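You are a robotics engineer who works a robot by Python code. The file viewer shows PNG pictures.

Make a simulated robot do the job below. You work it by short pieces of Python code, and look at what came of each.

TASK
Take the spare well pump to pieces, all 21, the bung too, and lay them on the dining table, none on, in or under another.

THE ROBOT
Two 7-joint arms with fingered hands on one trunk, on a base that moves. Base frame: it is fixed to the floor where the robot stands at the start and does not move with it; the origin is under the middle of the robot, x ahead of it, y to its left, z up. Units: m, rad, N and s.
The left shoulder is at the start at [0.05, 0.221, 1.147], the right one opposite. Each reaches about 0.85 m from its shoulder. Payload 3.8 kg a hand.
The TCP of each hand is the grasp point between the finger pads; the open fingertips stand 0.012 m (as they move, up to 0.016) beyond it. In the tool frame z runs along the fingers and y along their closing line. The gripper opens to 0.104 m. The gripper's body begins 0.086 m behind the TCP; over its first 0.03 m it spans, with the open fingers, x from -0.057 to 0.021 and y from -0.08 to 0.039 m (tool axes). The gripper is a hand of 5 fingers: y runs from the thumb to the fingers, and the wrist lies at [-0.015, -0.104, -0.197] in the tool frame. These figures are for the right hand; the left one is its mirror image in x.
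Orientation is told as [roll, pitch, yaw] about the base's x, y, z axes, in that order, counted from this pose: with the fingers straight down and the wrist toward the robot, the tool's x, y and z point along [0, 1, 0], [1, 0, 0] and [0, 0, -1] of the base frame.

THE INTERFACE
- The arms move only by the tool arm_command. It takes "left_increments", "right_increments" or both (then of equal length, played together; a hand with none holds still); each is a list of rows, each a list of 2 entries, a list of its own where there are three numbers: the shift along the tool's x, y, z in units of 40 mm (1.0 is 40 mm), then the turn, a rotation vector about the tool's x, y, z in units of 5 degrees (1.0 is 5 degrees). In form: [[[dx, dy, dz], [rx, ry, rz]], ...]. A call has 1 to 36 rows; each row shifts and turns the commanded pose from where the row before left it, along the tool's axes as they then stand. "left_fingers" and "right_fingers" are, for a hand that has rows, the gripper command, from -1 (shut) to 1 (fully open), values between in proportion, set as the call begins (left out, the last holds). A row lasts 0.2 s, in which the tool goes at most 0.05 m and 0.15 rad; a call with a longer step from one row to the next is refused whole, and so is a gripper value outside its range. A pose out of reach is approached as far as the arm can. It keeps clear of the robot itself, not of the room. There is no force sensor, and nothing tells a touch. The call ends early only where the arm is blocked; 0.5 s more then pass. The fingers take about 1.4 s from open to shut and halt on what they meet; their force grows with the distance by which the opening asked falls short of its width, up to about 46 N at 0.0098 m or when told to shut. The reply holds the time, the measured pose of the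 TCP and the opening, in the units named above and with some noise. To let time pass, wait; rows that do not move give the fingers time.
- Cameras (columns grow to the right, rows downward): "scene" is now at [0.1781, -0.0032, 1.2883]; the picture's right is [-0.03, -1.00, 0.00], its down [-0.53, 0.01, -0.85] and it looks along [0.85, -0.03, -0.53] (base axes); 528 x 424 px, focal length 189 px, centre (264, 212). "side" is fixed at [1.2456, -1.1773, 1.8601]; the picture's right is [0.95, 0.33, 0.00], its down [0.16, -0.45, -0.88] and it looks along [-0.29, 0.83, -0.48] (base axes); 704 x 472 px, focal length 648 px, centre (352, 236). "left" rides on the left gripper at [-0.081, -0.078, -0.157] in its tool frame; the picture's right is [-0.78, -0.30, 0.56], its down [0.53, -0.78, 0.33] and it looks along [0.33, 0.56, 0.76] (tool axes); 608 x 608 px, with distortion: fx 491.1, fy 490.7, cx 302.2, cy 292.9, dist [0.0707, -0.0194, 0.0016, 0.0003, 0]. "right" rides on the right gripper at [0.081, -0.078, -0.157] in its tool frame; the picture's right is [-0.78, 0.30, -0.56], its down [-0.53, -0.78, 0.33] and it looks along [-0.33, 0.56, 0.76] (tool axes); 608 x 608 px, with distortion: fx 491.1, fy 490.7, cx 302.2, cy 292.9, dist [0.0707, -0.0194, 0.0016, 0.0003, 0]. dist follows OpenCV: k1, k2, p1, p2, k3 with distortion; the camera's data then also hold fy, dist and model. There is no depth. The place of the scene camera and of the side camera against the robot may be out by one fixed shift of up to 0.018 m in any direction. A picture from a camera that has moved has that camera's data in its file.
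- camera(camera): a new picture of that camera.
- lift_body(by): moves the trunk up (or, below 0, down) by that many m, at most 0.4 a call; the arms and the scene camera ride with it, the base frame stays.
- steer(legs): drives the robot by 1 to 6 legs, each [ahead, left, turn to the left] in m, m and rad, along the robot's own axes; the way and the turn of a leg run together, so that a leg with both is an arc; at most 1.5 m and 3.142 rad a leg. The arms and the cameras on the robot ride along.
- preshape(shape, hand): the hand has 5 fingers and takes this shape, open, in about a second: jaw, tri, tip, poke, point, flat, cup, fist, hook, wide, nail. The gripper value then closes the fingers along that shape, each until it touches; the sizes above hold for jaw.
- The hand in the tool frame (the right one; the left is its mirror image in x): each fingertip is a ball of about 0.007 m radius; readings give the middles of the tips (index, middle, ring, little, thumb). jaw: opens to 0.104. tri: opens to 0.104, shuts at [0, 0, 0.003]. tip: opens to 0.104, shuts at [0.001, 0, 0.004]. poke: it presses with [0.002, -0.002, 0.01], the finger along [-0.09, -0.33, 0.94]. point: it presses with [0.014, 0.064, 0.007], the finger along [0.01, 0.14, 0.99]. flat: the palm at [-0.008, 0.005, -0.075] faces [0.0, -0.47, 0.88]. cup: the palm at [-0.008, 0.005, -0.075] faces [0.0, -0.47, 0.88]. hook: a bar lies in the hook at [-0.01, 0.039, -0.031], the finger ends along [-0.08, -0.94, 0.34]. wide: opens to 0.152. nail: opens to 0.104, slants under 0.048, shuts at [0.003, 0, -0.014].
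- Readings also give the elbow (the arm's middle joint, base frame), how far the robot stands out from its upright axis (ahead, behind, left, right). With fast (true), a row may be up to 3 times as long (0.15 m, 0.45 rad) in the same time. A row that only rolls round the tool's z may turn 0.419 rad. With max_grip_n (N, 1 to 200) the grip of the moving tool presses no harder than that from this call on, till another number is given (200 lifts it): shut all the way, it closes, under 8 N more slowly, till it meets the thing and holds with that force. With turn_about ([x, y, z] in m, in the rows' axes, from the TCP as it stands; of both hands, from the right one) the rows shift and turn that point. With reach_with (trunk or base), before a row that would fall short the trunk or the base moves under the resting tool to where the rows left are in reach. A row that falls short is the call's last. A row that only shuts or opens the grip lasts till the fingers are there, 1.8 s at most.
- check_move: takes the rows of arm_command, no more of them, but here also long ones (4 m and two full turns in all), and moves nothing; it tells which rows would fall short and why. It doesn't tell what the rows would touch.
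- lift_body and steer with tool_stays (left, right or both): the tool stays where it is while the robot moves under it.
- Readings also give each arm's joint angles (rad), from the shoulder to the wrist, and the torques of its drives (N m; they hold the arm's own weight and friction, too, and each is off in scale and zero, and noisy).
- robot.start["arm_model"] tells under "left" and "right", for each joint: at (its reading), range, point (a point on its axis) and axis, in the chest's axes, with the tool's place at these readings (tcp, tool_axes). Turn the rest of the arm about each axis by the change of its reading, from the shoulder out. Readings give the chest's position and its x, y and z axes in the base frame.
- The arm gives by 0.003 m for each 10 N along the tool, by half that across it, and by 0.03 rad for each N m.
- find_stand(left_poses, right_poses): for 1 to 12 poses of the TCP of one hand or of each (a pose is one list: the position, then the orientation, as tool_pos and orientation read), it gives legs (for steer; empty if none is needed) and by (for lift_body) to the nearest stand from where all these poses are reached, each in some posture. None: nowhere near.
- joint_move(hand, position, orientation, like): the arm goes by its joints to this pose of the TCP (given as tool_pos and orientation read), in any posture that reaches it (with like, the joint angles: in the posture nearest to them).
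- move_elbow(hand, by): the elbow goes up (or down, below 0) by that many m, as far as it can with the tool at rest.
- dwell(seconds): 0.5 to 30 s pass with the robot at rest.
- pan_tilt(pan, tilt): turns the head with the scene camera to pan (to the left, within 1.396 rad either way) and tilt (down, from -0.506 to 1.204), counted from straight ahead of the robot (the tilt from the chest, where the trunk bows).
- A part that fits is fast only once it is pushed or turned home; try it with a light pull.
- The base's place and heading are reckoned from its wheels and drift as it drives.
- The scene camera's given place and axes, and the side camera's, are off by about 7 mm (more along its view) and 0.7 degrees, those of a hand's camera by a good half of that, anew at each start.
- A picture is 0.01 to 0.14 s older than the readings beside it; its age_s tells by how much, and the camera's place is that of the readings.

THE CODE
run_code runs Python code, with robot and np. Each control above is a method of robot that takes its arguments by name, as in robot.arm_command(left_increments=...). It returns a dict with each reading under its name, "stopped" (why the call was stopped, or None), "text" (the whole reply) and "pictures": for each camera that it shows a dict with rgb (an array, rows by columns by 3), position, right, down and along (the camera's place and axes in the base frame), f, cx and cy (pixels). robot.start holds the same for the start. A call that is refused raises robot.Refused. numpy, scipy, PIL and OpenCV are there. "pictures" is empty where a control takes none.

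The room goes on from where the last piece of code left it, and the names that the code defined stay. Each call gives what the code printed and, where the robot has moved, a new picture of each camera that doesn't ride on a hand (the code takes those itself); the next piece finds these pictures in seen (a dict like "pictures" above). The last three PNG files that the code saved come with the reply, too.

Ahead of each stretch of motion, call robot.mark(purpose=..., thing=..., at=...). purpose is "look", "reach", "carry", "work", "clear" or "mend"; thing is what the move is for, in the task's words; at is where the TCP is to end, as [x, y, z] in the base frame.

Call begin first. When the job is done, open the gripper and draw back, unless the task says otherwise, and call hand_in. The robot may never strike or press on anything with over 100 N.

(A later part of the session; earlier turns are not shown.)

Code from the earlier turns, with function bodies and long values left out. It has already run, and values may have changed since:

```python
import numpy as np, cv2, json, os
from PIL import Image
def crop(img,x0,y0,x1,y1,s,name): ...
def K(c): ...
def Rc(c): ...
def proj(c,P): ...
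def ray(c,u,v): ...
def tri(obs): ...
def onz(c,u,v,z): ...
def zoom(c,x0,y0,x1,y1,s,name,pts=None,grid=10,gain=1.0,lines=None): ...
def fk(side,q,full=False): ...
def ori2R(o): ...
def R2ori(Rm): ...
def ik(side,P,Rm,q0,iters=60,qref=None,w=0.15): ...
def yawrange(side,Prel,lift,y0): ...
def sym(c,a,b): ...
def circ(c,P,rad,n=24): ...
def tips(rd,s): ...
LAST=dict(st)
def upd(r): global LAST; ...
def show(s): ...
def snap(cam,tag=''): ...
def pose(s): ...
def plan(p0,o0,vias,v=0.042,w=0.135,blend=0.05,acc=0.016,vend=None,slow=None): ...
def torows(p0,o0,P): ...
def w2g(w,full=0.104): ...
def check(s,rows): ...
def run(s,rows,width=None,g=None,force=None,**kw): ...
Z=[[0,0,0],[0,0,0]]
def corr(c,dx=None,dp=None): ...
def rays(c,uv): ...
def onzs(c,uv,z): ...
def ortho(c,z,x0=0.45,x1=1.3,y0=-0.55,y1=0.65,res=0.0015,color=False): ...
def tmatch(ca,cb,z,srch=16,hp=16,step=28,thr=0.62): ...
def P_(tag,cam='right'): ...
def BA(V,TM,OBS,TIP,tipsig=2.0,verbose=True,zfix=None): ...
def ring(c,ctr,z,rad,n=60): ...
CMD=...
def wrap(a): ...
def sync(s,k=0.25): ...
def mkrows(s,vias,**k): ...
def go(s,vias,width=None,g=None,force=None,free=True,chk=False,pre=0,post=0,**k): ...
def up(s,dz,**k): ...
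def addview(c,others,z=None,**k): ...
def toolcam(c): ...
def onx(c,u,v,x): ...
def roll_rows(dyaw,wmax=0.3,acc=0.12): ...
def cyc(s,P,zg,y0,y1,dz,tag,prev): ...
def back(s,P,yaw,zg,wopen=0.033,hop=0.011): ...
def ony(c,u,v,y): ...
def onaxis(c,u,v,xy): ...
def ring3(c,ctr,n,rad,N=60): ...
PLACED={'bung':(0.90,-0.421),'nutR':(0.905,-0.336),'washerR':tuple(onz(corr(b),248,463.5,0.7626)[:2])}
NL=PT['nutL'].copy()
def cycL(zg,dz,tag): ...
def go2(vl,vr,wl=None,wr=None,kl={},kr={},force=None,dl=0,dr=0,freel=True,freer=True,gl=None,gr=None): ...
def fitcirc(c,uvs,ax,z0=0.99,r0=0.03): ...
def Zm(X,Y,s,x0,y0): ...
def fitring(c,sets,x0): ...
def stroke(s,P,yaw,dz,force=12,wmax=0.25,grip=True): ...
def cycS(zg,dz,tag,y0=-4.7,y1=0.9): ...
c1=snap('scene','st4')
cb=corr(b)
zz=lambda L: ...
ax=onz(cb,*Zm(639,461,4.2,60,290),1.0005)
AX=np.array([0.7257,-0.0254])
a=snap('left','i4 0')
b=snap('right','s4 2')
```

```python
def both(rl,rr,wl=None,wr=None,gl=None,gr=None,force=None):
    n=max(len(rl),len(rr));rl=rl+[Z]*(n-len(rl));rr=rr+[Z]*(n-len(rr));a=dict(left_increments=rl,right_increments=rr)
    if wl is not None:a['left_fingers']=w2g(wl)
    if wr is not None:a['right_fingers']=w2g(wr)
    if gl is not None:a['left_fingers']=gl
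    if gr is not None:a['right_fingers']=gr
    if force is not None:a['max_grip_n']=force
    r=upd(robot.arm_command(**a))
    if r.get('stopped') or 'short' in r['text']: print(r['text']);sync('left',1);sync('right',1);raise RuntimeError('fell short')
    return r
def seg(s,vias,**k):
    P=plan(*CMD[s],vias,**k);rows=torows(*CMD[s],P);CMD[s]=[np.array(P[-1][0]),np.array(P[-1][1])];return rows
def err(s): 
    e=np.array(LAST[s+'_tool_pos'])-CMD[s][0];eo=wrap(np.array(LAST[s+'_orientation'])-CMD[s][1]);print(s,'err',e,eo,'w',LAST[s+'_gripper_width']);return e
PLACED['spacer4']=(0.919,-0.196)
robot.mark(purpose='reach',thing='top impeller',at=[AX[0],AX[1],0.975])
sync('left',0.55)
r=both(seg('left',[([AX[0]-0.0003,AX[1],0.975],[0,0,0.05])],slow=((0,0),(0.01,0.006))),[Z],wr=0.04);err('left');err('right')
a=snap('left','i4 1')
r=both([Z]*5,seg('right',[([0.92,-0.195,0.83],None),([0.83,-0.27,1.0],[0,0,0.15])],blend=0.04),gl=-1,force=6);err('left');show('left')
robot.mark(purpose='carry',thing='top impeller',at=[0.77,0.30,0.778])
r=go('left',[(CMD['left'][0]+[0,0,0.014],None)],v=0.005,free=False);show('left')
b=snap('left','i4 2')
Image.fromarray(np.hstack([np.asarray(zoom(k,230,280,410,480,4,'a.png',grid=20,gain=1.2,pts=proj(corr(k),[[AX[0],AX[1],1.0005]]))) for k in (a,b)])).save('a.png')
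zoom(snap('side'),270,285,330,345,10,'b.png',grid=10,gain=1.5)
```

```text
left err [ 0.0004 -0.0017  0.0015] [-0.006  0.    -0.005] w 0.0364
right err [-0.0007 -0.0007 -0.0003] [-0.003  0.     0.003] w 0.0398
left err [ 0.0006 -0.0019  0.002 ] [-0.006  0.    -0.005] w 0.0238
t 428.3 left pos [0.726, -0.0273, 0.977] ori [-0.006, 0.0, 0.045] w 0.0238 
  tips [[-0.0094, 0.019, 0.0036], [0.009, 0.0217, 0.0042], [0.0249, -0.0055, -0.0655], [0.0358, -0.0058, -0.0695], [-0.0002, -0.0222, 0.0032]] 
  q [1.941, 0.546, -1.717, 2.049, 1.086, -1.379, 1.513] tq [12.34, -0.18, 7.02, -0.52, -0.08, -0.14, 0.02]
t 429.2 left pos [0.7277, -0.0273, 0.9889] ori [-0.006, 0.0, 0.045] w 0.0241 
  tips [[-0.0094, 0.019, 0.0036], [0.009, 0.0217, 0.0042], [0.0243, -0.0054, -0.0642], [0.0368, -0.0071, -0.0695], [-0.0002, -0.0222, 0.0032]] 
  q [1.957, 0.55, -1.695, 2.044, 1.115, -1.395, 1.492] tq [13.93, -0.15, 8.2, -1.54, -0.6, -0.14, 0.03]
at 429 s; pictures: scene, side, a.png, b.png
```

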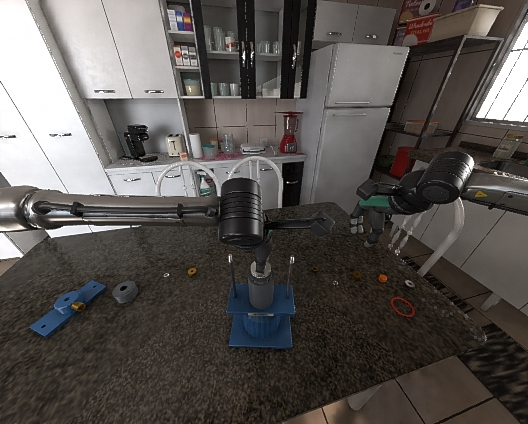

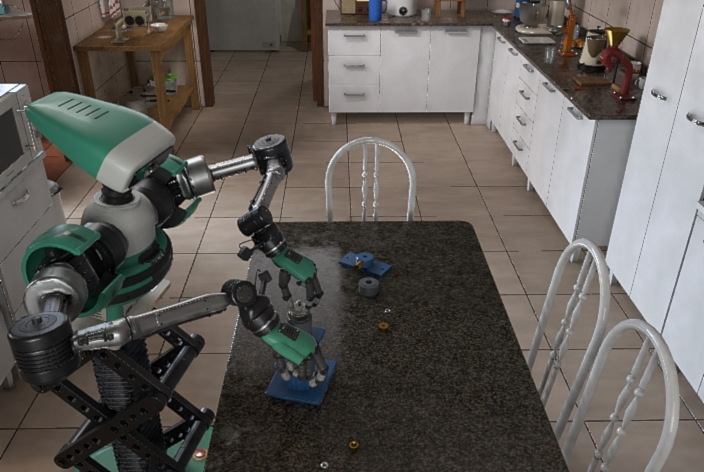

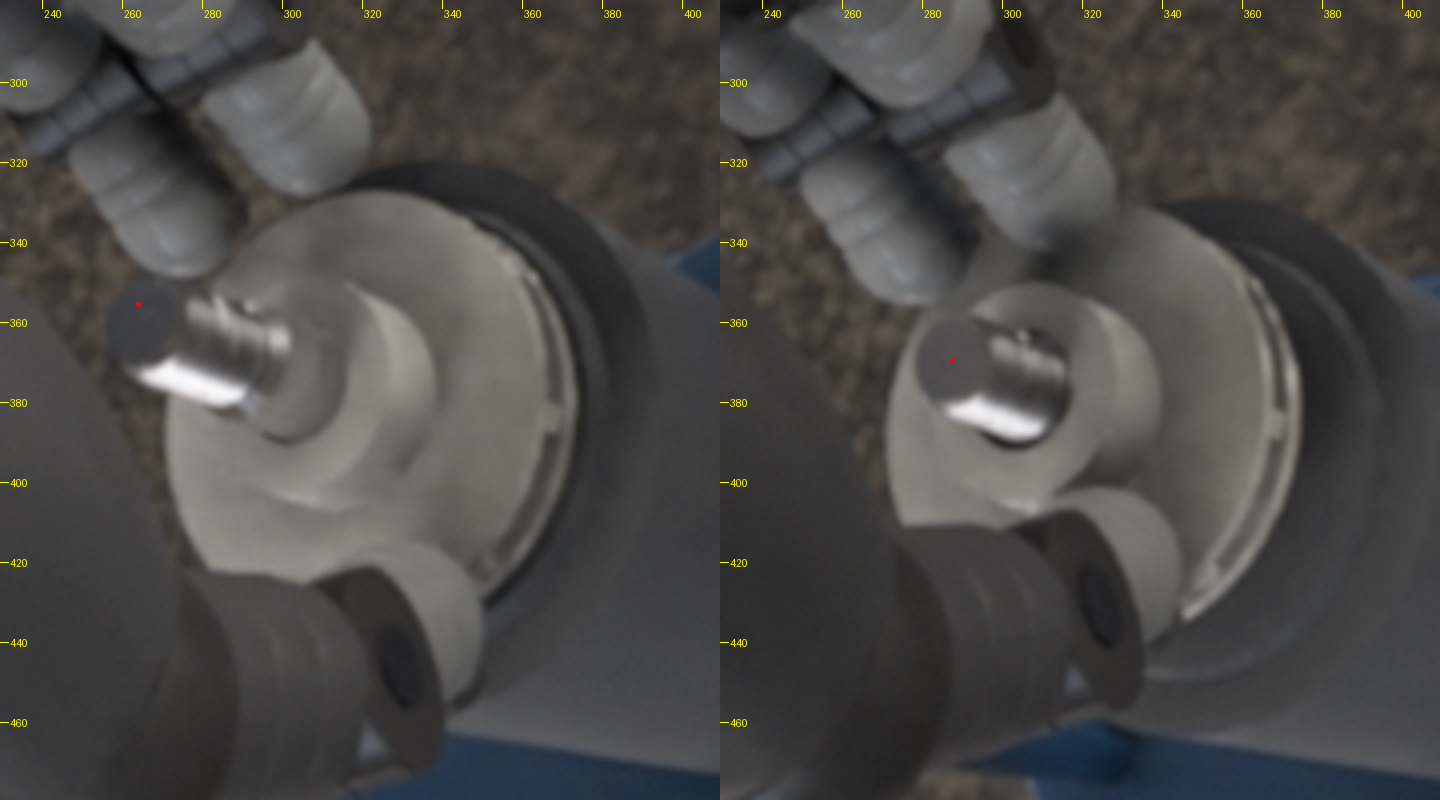

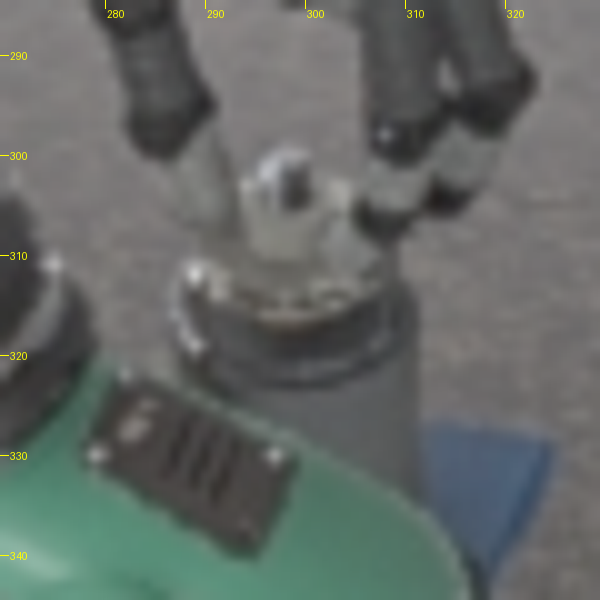

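```python
r=go('left',[(CMD['left'][0]+[-0.002,0.001,0.0],None)],g=-1,force=14,post=2,free=False);show('left')
c=snap('left','i4 3')
Image.fromarray(np.hstack([np.asarray(zoom(k,230,280,410,480,4,'a.png',grid=20,gain=1.2,pts=proj(corr(k),[[AX[0],AX[1],1.0005]]))) for k in (b,c)])).save('a.png')
```

```text
pose error [ 0.0025 -0.0023  0.0009] [ 0.002 -0.001  0.005]
t 430.1 left pos [0.7259, -0.0267, 0.9899] ori [0.002, -0.001, 0.055] w 0.0228 
  tips [[-0.0094, 0.019, 0.0036], [0.0094, 0.0221, 0.0049], [0.0258, -0.0045, -0.0651], [0.0371, -0.0054, -0.0706], [0.0, -0.0196, 0.0035]] 
  q [1.96, 0.545, -1.695, 2.049, 1.115, -1.408, 1.503] tq [13.81, 0.29, 7.72, -0.6, -0.35, -0.71, -0.1]
at 430 s; pictures: scene, side, a.png
```

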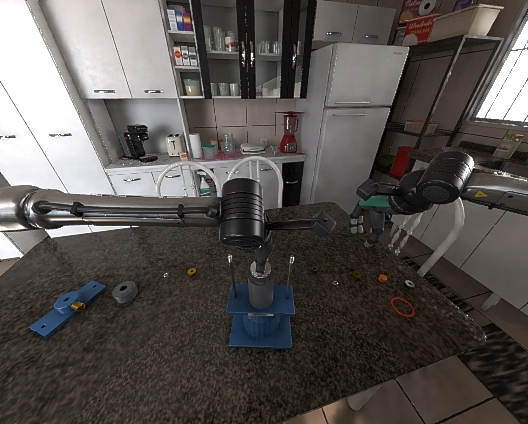

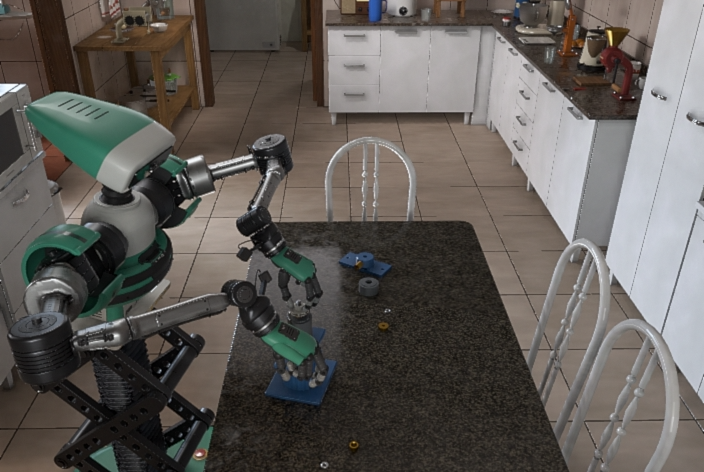

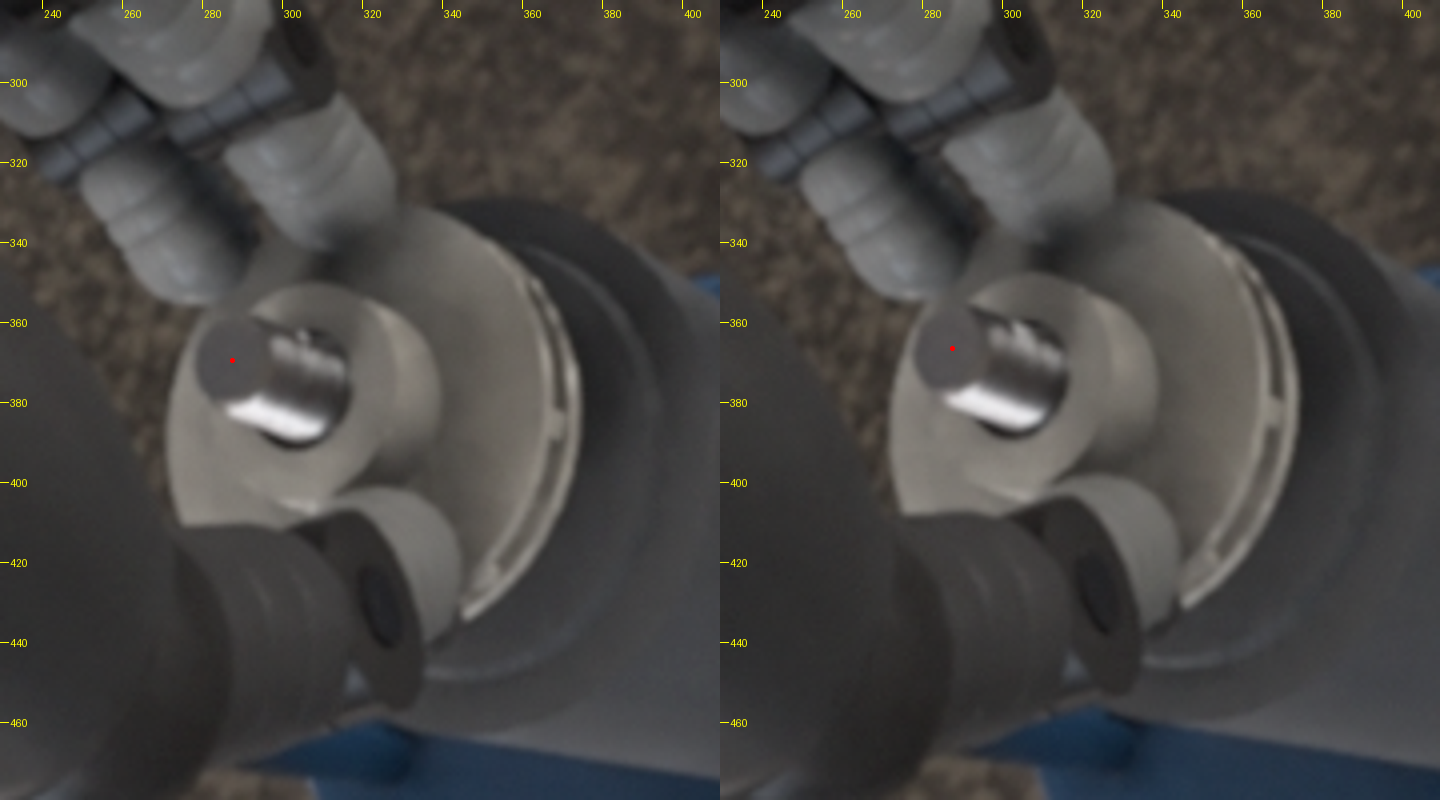

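```python
show('left'); show('right')
print(CMD)
print({k:(v if k not in('pictures','text') else '...') for k,v in LAST.items()})
```

```text
t 430.1 left pos [0.7259, -0.0267, 0.9899] ori [0.002, -0.001, 0.055] w 0.0228 
  tips [[-0.0094, 0.019, 0.0036], [0.0094, 0.0221, 0.0049], [0.0258, -0.0045, -0.0651], [0.0371, -0.0054, -0.0706], [0.0, -0.0196, 0.0035]] 
  q [1.96, 0.545, -1.695, 2.049, 1.115, -1.408, 1.503] tq [13.81, 0.29, 7.72, -0.6, -0.35, -0.71, -0.1]
t 430.1 right pos [0.8313, -0.2712, 1.0011] ori [0.001, -0.001, 0.154] w 0.0404 
  tips [[0.0092, 0.0269, 0.004], [-0.0094, 0.0266, 0.0041], [-0.0248, -0.0066, -0.0553], [-0.0372, -0.0084, -0.0617], [-0.0003, -0.0279, 0.0012]] 
  q [2.068, 1.164, -1.838, 1.948, -1.883, 1.112, -2.304] tq [12.41, -2.36, 8.76, -0.44, -0.41, -0.48, 0.03]
{'right': [array([ 0.83, -0.27,  1.  ]), array([0.  , 0.  , 0.15])], 'left': [array([ 0.7234, -0.0244,  0.989 ]), array([0.  , 0.  , 0.05])]}
{'stopped': None, 'text': '...', 'time': 430.1, 'left_tool_pos': [0.7259, -0.0267, 0.9899], 'left_orientation': [0.002, -0.001, 0.055], 'left_gripper_width': 0.0228, 'left_shape': 'tri', 'left_fingertips': [[-0.0094, 0.019, 0.0036], [0.0094, 0.0221, 0.0049], [0.0258, -0.0045, -0.0651], [0.0371, -0.0054, -0.0706], [0.0, -0.0196, 0.0035]], 'left_joint angles': [1.96, 0.545, -1.695, 2.049, 1.115, -1.408, 1.503], 'left_joint torques': [13.81, 0.29, 7.72, -0.6, -0.35, -0.71, -0.1], 'left_elbow': [0.525, 0.2973, 1.2122], 'right_tool_pos': [0.8313, -0.2712, 1.0011], 'right_orientation': [0.001, -0.001, 0.154], 'right_gripper_width': 0.0404, 'right_shape': 'tri', 'right_fingertips': [[0.0092, 0.0269, 0.004], [-0.0094, 0.0266, 0.0041], [-0.0248, -0.0066, -0.0553], [-0.0372, -0.0084, -0.0617], [-0.0003, -0.0279, 0.0012]], 'right_joint angles': [2.068, 1.164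, -1.838, 1.948, -1.883, 1.112, -2.304], 'right_joint torques': [12.41, -2.36, 8.76, -0.44, -0.41, -0.48, 0.03], 'right_elbow': [0.4993, -0.5349, 1.1927], 'trunk travel left (down, up)': [-0.226, 0.23], 'robot x, y, heading': [0.2586, -0.0817, 0.119], 'stands out': [0.611, 0.386, 0.402, 0.55], 'chest position': [0.2702, -0.0825, 1.154], 'chest axes': [[0.9835, 0.1154, -0.1391], [-0.1165, 0.9932, 0.0007], [0.1382, 0.0155, 0.9903]], 'head pan, tilt': [-0.028, 0.422], 'pictures': '...', 'arm_model': {'left': {'at': [2.1471, 0.93131, -0.97913, 1.83905, 1.55683, -2.0101, 0.86743], 'range': [[-1.15192, 2.96706], [-0.40143, 2.56563], [-2.56563, 2.56563], [0.03491, 2.51327], [-2.86234, 2.86234], [-2.00713, 2.00713], [-3.00197, 3.00197]], 'point': [[0.0397, 0.152, 0.0002], [0.0397, 0.2211, 0.0002], [0.0835, 0.2914, 0.0287], [0.1933, 0.4407, 0.1198], [0.2214, 0.3873, 0.2106], [0.2465, 0.2333, 0.37], [0.2854, 0.2333, 0.3312]], 'axis': [[0.0, -1.0, 0.0], [-0.5451, 0.0, 0.8383], [-0.5003, -0.8024, -0.3254], [0.8277, -0.3328, -0.4519], [-0.1126, 0.6903, -0.7147], [-0.5382, -0.647, -0.5401], [-0.7081, -0.0005, 0.7062]], 'slides': [False, False, False, False, False, False, False], 'tcp': [0.3776, 0.2184, 0.1894], 'tool_axes': [[-0.0006, 1.0, 0.0001], [0.9901, 0.0005, 0.1405], [0.1405, 0.0002, -0.9901]]}, 'right': {'at': [1.89421, 0.69098, -0.88296, 1.79891, -1.85755, 2.0005, -2.21988], 'range': [[-1.15192, 2.96706], [-0.40143, 2.56563], [-2.56563, 2.56563], [0.03491, 2.51327], [-2.86234, 2.86234], [-2.00713, 2.00713], [-3.00197, 3.00197]], 'point': [[0.0397, -0.1521, 0.0002], [0.0397, -0.2211, 0.0002], [0.1037, -0.277, 0.0217], [0.2609, -0.3896, 0.0942], [0.2934, -0.328, 0.1781], [0.3141, -0.1665, 0.3305], [0.3531, -0.1665, 0.2917]], 'axis': [[0.0, -1.0, 0.0], [0.3181, 0.0, -0.9481], [0.7306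, -0.6372, 0.2451], [-0.6293, -0.4893, 0.6038], [0.0927, 0.7241, 0.6834], [-0.5622, 0.6046, -0.5643], [0.7085, 0.0, -0.7057]], 'slides': [False, False, False, False, False, False, False], 'tcp': [0.4453, -0.1515, 0.15], 'tool_axes': [[0.0001, 1.0, 0.0001], [0.99, -0.0001, 0.1411], [0.1411, 0.0001, -0.99]]}}, "right joints allow a turn about the tool's z of": [2.967, -0.349], "left joints allow a turn about the tool's z of": [3.84, -2.269]}
at 430 s; pictures: none, as the robot has not moved
```

```python
cs=snap('scene','k0'); cl=snap('left','k0'); cr=snap('right','k0'); cd=snap('side','k0')
```

```text
at 430 s; pictures: none, as the robot has not moved
```

```python
zoom(cl,0,0,608,608,1.6,'a.png',grid=50)
zoom(cr,0,0,608,608,1.6,'b.png',grid=50)
p=proj(cs,[[AX[0],AX[1],0.97]])[0];print(p)
u,v=int(p[0]),int(p[1])
zoom(cs,u-50,v-50,u+50,v+50,9,'c.png',grid=10)
```

```text
[256.6082 264.2692]
at 430 s; pictures: a.png, b.png, c.png
```

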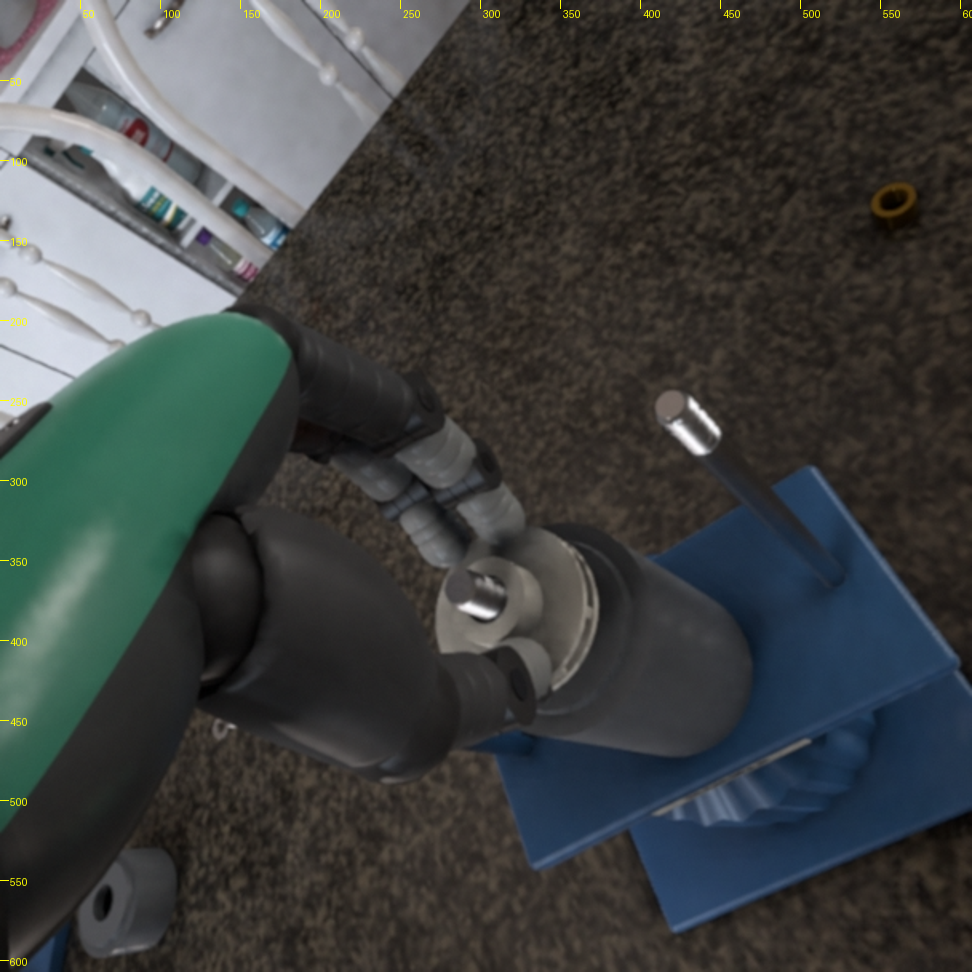

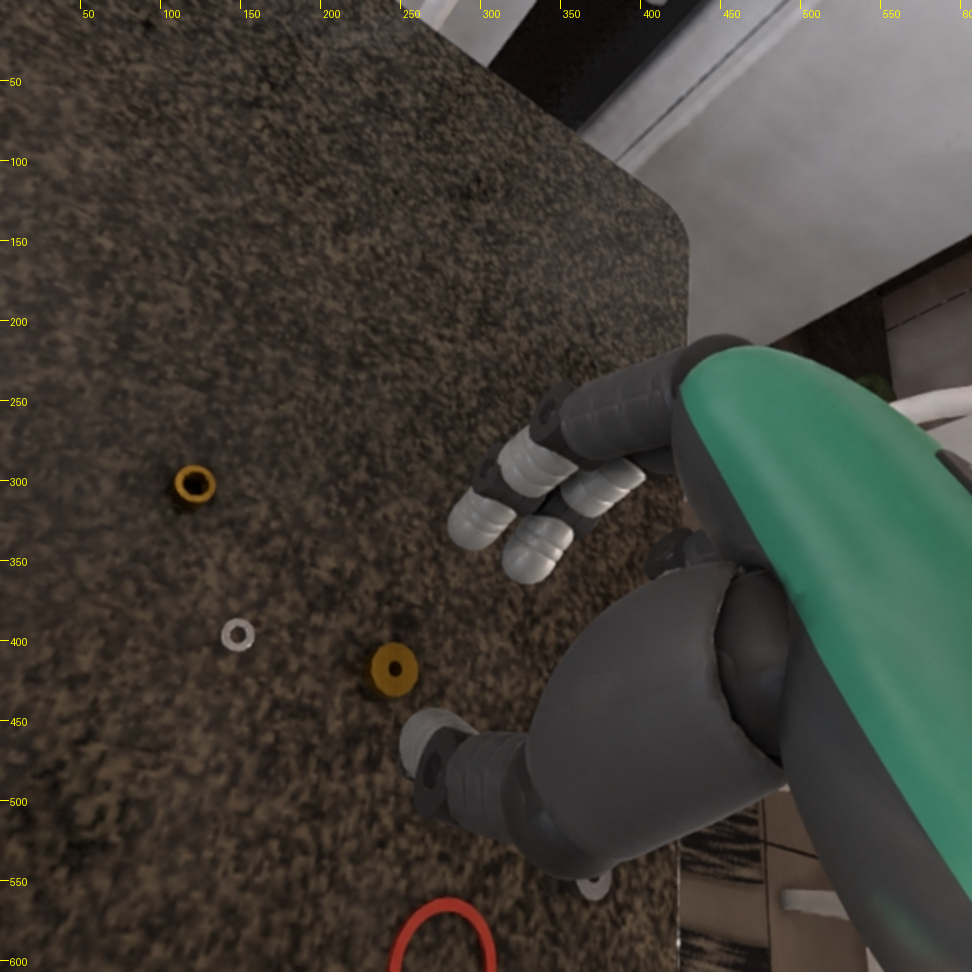

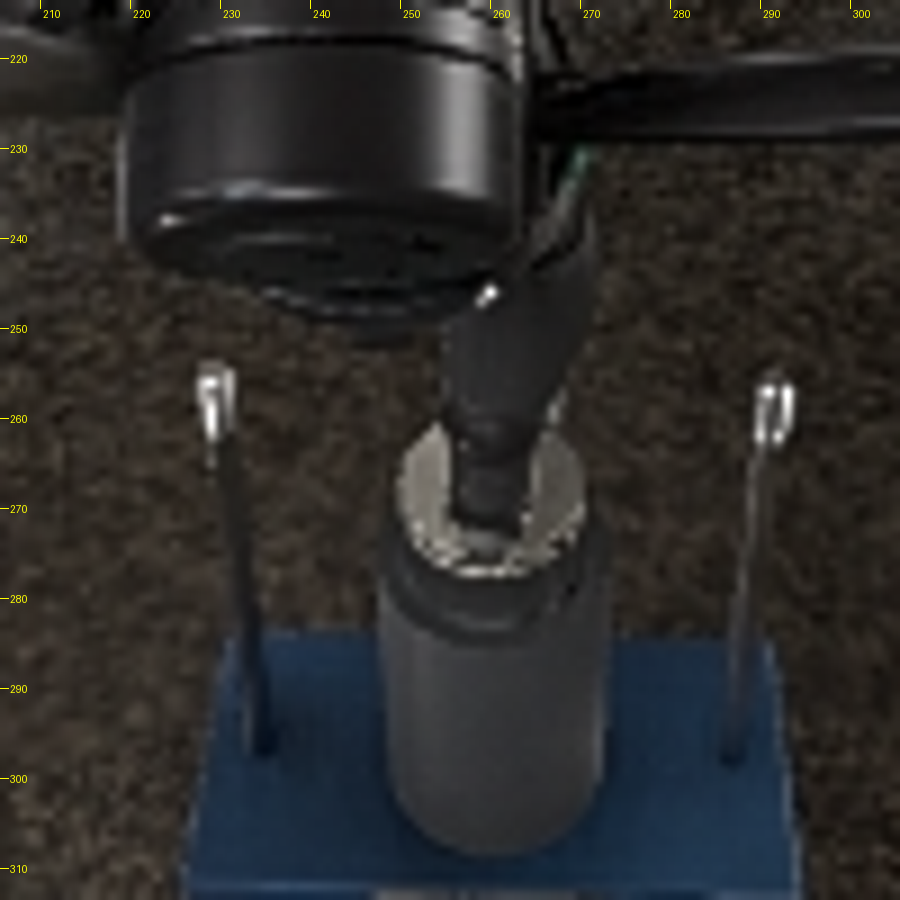

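```python
c=corr(cl)
T=tips(LAST,'left');print(T)
dz=0.0125
L=[ring(c,AX,0.975+dz,0.011),ring(c,AX,0.9655+dz,0.011),ring(c,AX,0.9655+dz,0.0226),ring(c,AX,0.958+dz,0.0226),ring(c,AX,1.0005,0.005)]
for i in (0,1,4): L.append(circ(c,T[i],0.007))
zoom(cl,240,280,400,460,5.5,'a.png',grid=20,gain=1.3)
zoom(cl,240,280,400,460,5.5,'b.png',grid=20,gain=1.3,lines=L)
p=proj(cd,[[AX[0],AX[1],0.97]])[0];u,v=int(p[0]),int(p[1])
zoom(cd,u-50,v-50,u+50,v+50,9,'c.png',grid=10,gain=1.3)
```

```text
[[ 0.7454 -0.035   0.9863]
 [ 0.7475 -0.0161  0.985 ]
 [ 0.7199 -0.0013  1.055 ]
 [ 0.7184  0.0099  1.0606]
 [ 0.7063 -0.0278  0.9864]]
at 430 s; pictures: a.png, b.png, c.png
```

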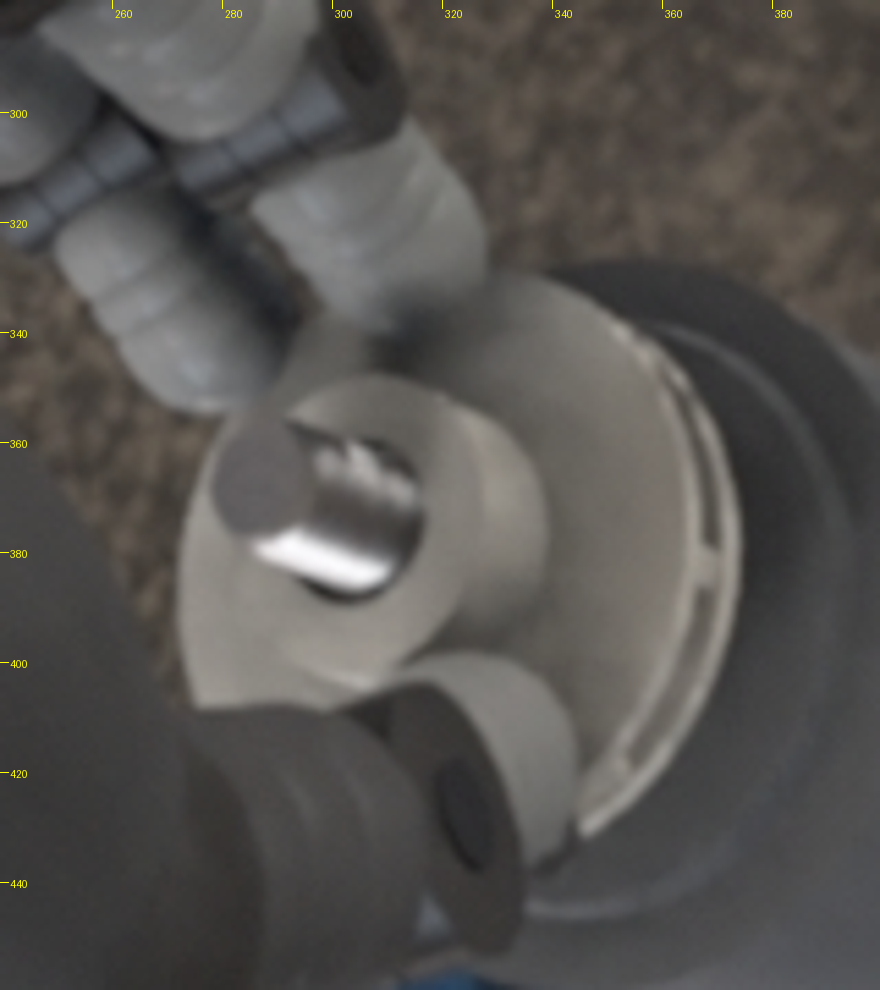

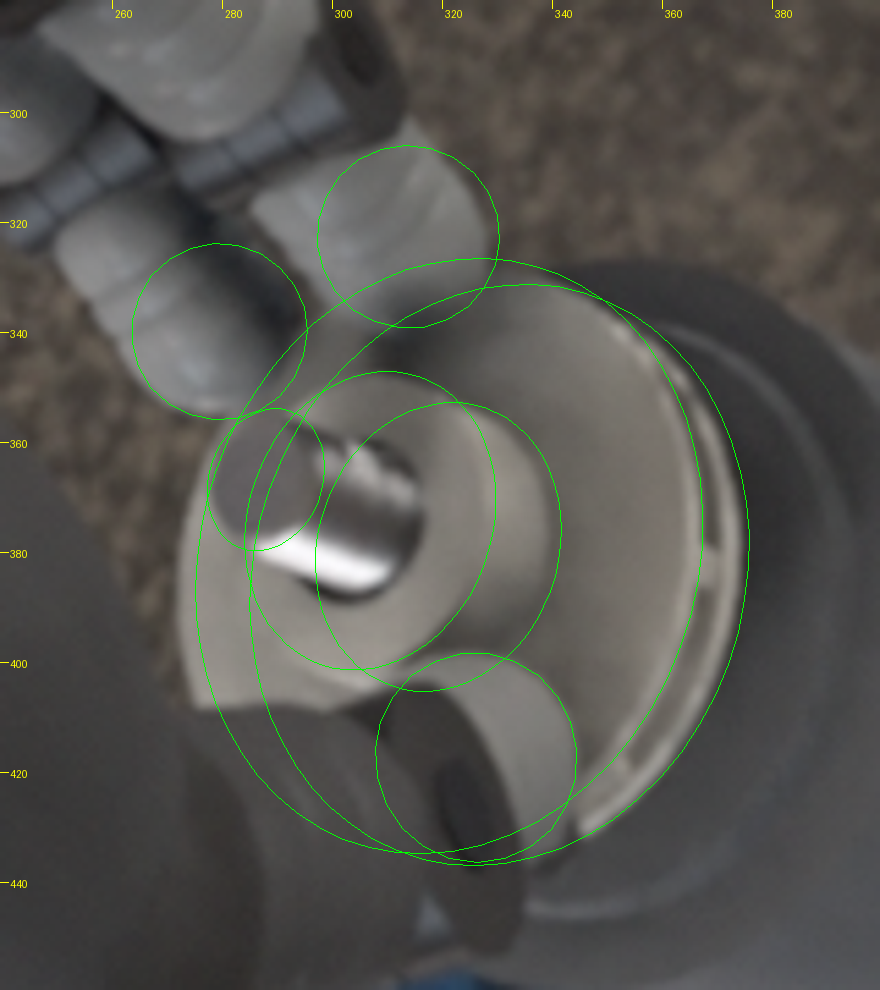

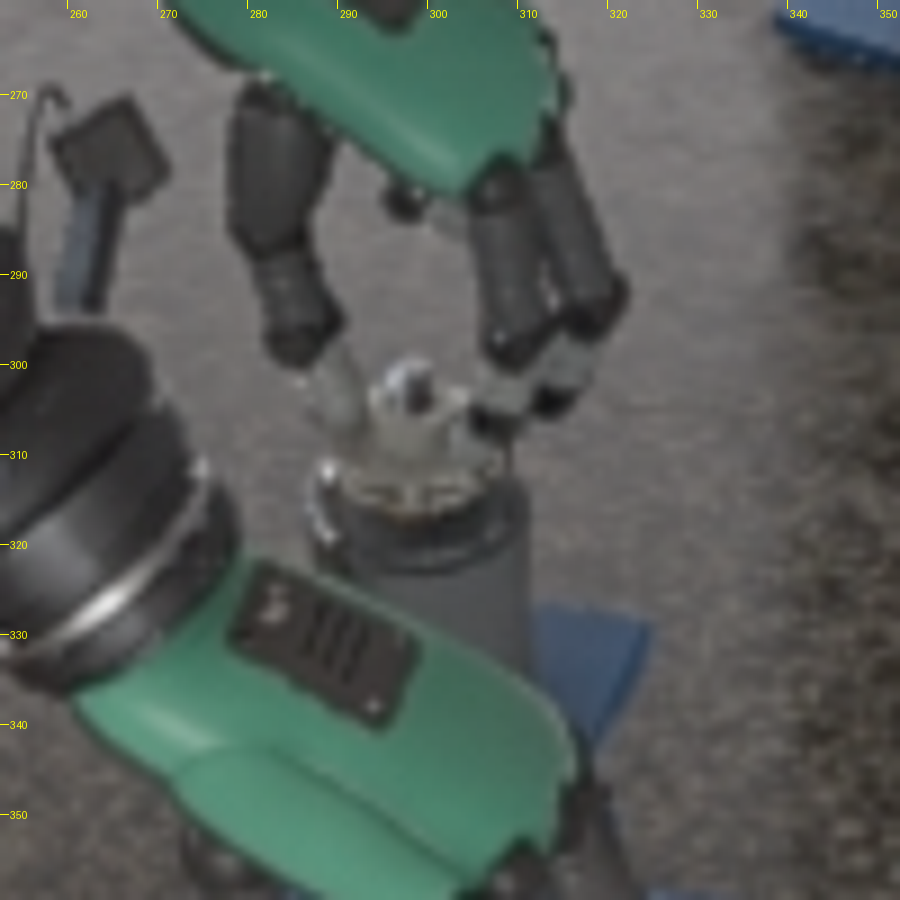

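```python
robot.mark(purpose='mend',thing='impeller (top stage)',at=[0.725,-0.0255,0.9795])
s='left'
up(s,-0.0135,v=0.008,free=False); err(s)
go(s,[(CMD[s][0]+[0,0,0.0035],None)],width=0.032,force=30,pre=2,post=1,v=0.004,free=False); err(s); show(s)
cl=snap('left','imp4re');c=corr(cl);T=tips(LAST,'left');print(T)
dz=0.0
L=[ring(c,AX,0.975+dz,0.011),ring(c,AX,0.9655+dz,0.011),ring(c,AX,0.9655+dz,0.0226),ring(c,AX,0.958+dz,0.0226),ring(c,AX,1.0005,0.005)]
for i in (0,1,4): L.append(circ(c,T[i],0.007))
zoom(cl,240,280,400,460,5.5,'a.png',grid=20,gain=1.3)
zoom(cl,240,280,400,460,5.5,'b.png',grid=20,gain=1.3,lines=L)
```

```text
left err [ 0.0018 -0.001   0.0016] [ 0.002 -0.001  0.005] w 0.0228
left err [ 0.0003 -0.001   0.    ] [0.004 0.001 0.005] w 0.0312
t 432.5 left pos [0.7237, -0.0254, 0.979] ori [0.004, 0.001, 0.055] w 0.0312 
  tips [[-0.0092, 0.0236, 0.0035], [0.0087, 0.0228, 0.0035], [0.0248, -0.0075, -0.0549], [0.0375, -0.0082, -0.0619], [0.0002, -0.0225, 0.0033]] 
  q [1.939, 0.546, -1.707, 2.056, 1.089, -1.403, 1.515] tq [13.46, 0.12, 8.09, -1.4, -0.72, -0.01, 0.06]
[[ 0.7478 -0.0333  0.9754]
 [ 0.746  -0.0154  0.9755]
 [ 0.7149 -0.0013  1.034 ]
 [ 0.7135  0.0113  1.0411]
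 [ 0.7012 -0.0264  0.9757]]
at 433 s; pictures: scene, side, a.png, b.png
```

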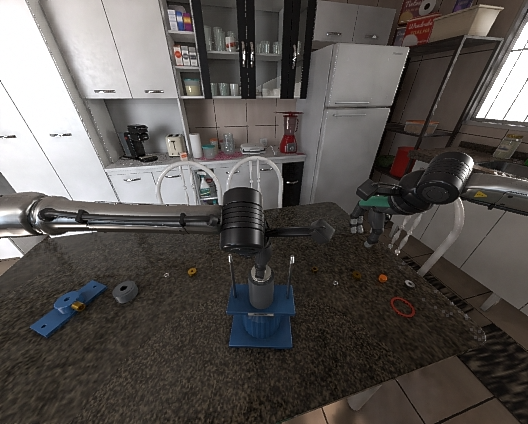

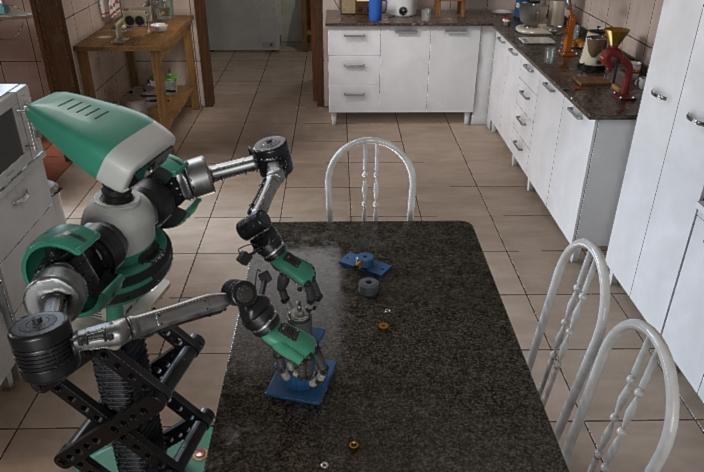

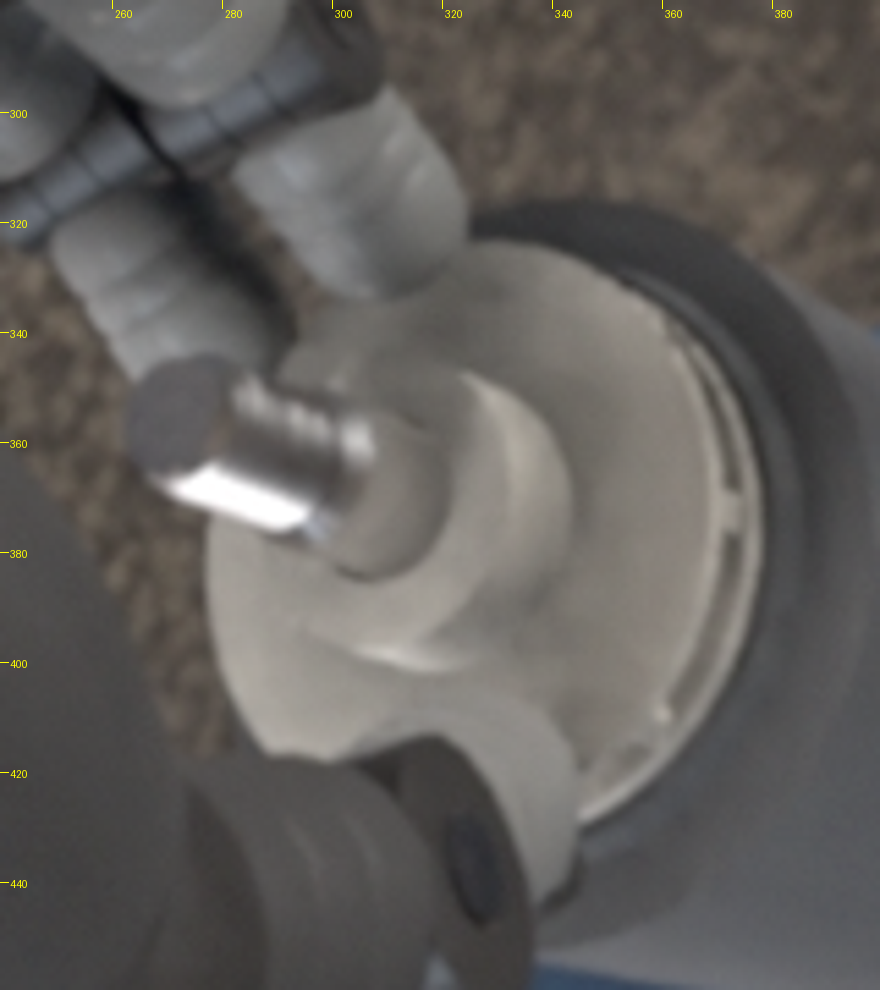

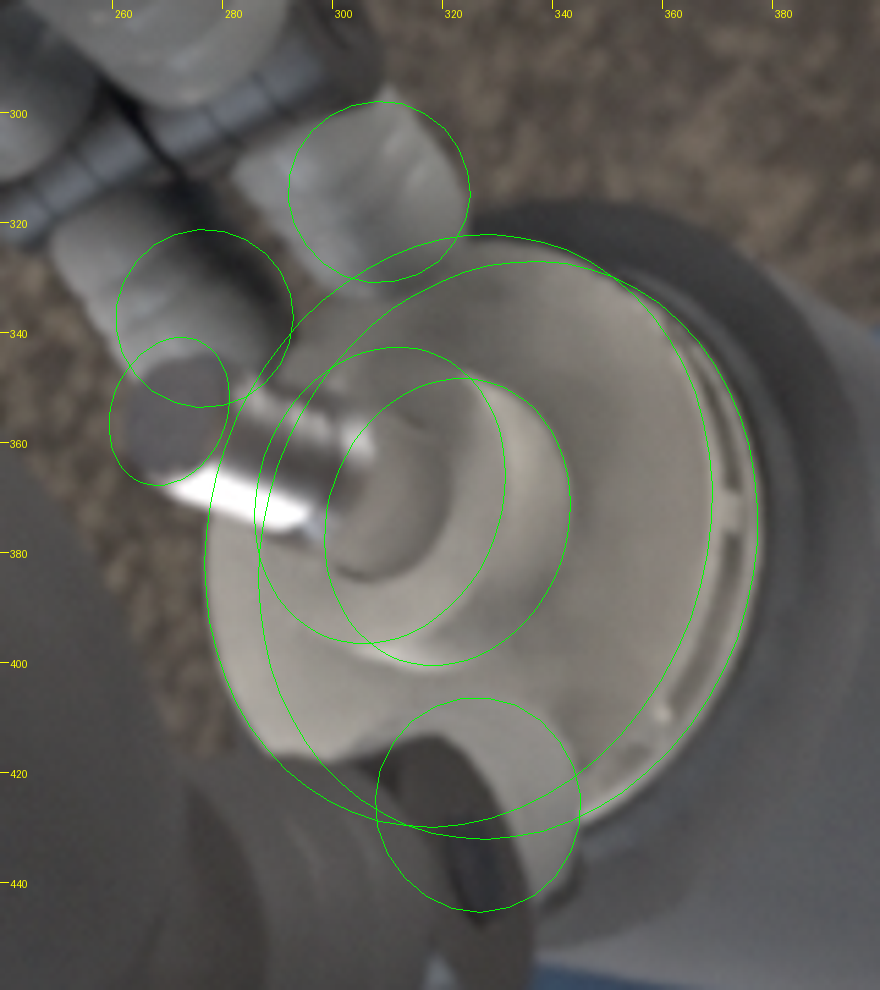

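```python
robot.mark(purpose='reach',thing='impeller (top stage)',at=[0.724,-0.0255,0.9785])
s='left'
go(s,[(CMD[s][0]+[0.0003,0,-0.0006],None)],g=-1,force=8,post=5,free=False); err(s); show(s)
cl=snap('left','imp4g');c=corr(cl);T=tips(LAST,'left');print(T)
zoom(cl,240,280,400,460,5.5,'a.png',grid=20,gain=1.3)
```

```text
left err [ 0.0006 -0.0013 -0.0006] [0.004 0.001 0.005] w 0.0146
t 434.9 left pos [0.7243, -0.0257, 0.9778] ori [0.004, 0.001, 0.055] w 0.0146 
  tips [[-0.0089, 0.013, 0.0055], [0.0068, 0.0143, 0.0046], [0.0247, -0.006, -0.0639], [0.037, -0.0057, -0.0703], [0.0001, -0.0155, 0.0028]] 
  q [1.939, 0.545, -1.707, 2.054, 1.087, -1.401, 1.515] tq [13.28, -0.6, 8.19, -0.82, -0.48, 0.09, 0.08]
[[ 0.7378 -0.0339  0.9723]
 [ 0.7382 -0.0181  0.9732]
 [ 0.717  -0.0016  1.0418]
 [ 0.7167  0.0107  1.0483]
 [ 0.7088 -0.0264  0.975 ]]
at 435 s; pictures: scene, side, a.png
```

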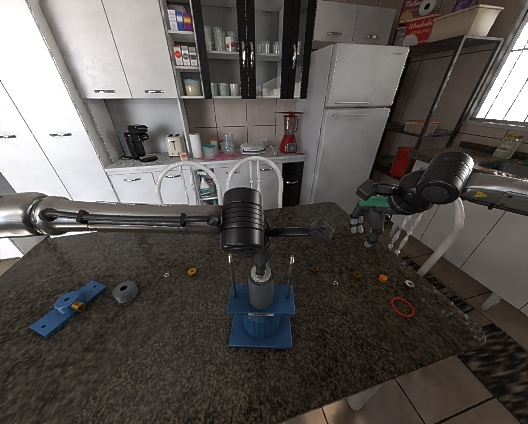

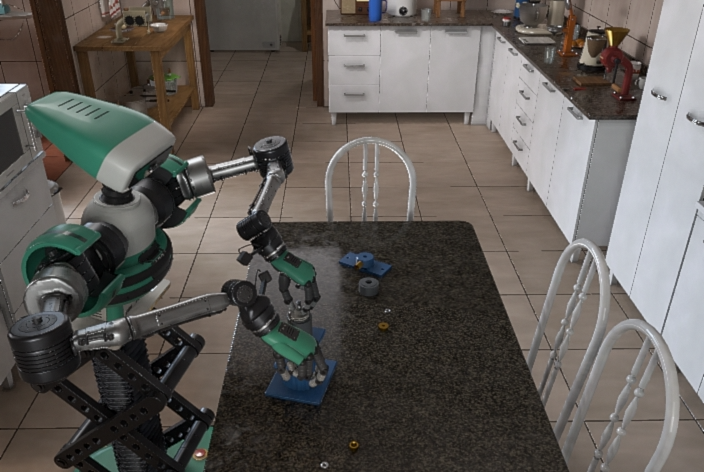

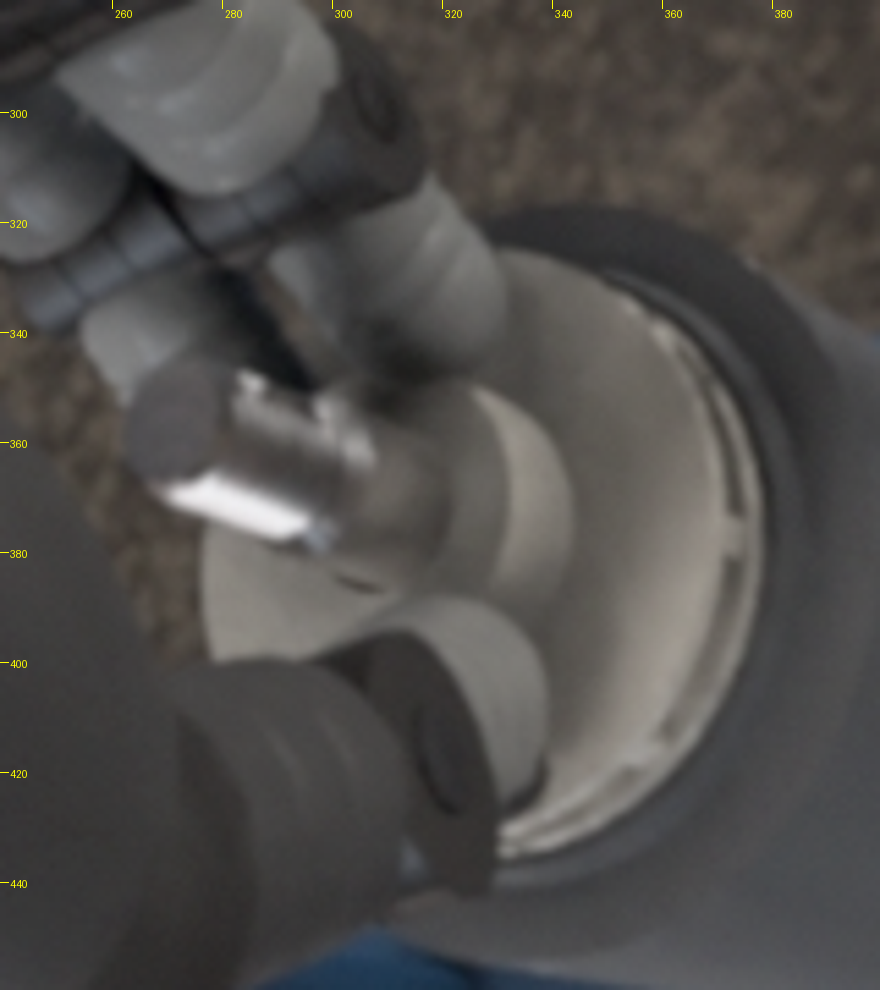

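```python
robot.mark(purpose='carry',thing='impeller (top stage)',at=[0.77,0.30,0.781])
s='left'
up(s,0.065,v=0.016,slow=((0.02,0.008),(0,0)),free=False); err(s); show(s)
cl=snap('left','imp4up');c=corr(cl);T=tips(LAST,'left')
zoom(cl,200,250,500,520,3.2,'a.png',grid=20,gain=1.3)
```

```text
left err [ 0.0008 -0.0007  0.0004] [0.004 0.001 0.005] w 0.0
t 436.6 left pos [0.7245, -0.0251, 1.0438] ori [0.004, 0.001, 0.055] w 0.0 
  tips [[-0.0093, 0.0054, 0.0033], [0.009, 0.0053, 0.0043], [0.0255, -0.0079, -0.0551], [0.036, -0.0085, -0.0617], [-0.0004, -0.007, 0.0031]] 
  q [2.056, 0.545, -1.618, 2.011, 1.251, -1.464, 1.431] tq [13.08, 0.34, 7.64, -1.86, -0.78, 0.13, 0.04]
at 437 s; pictures: scene, side, a.png
```

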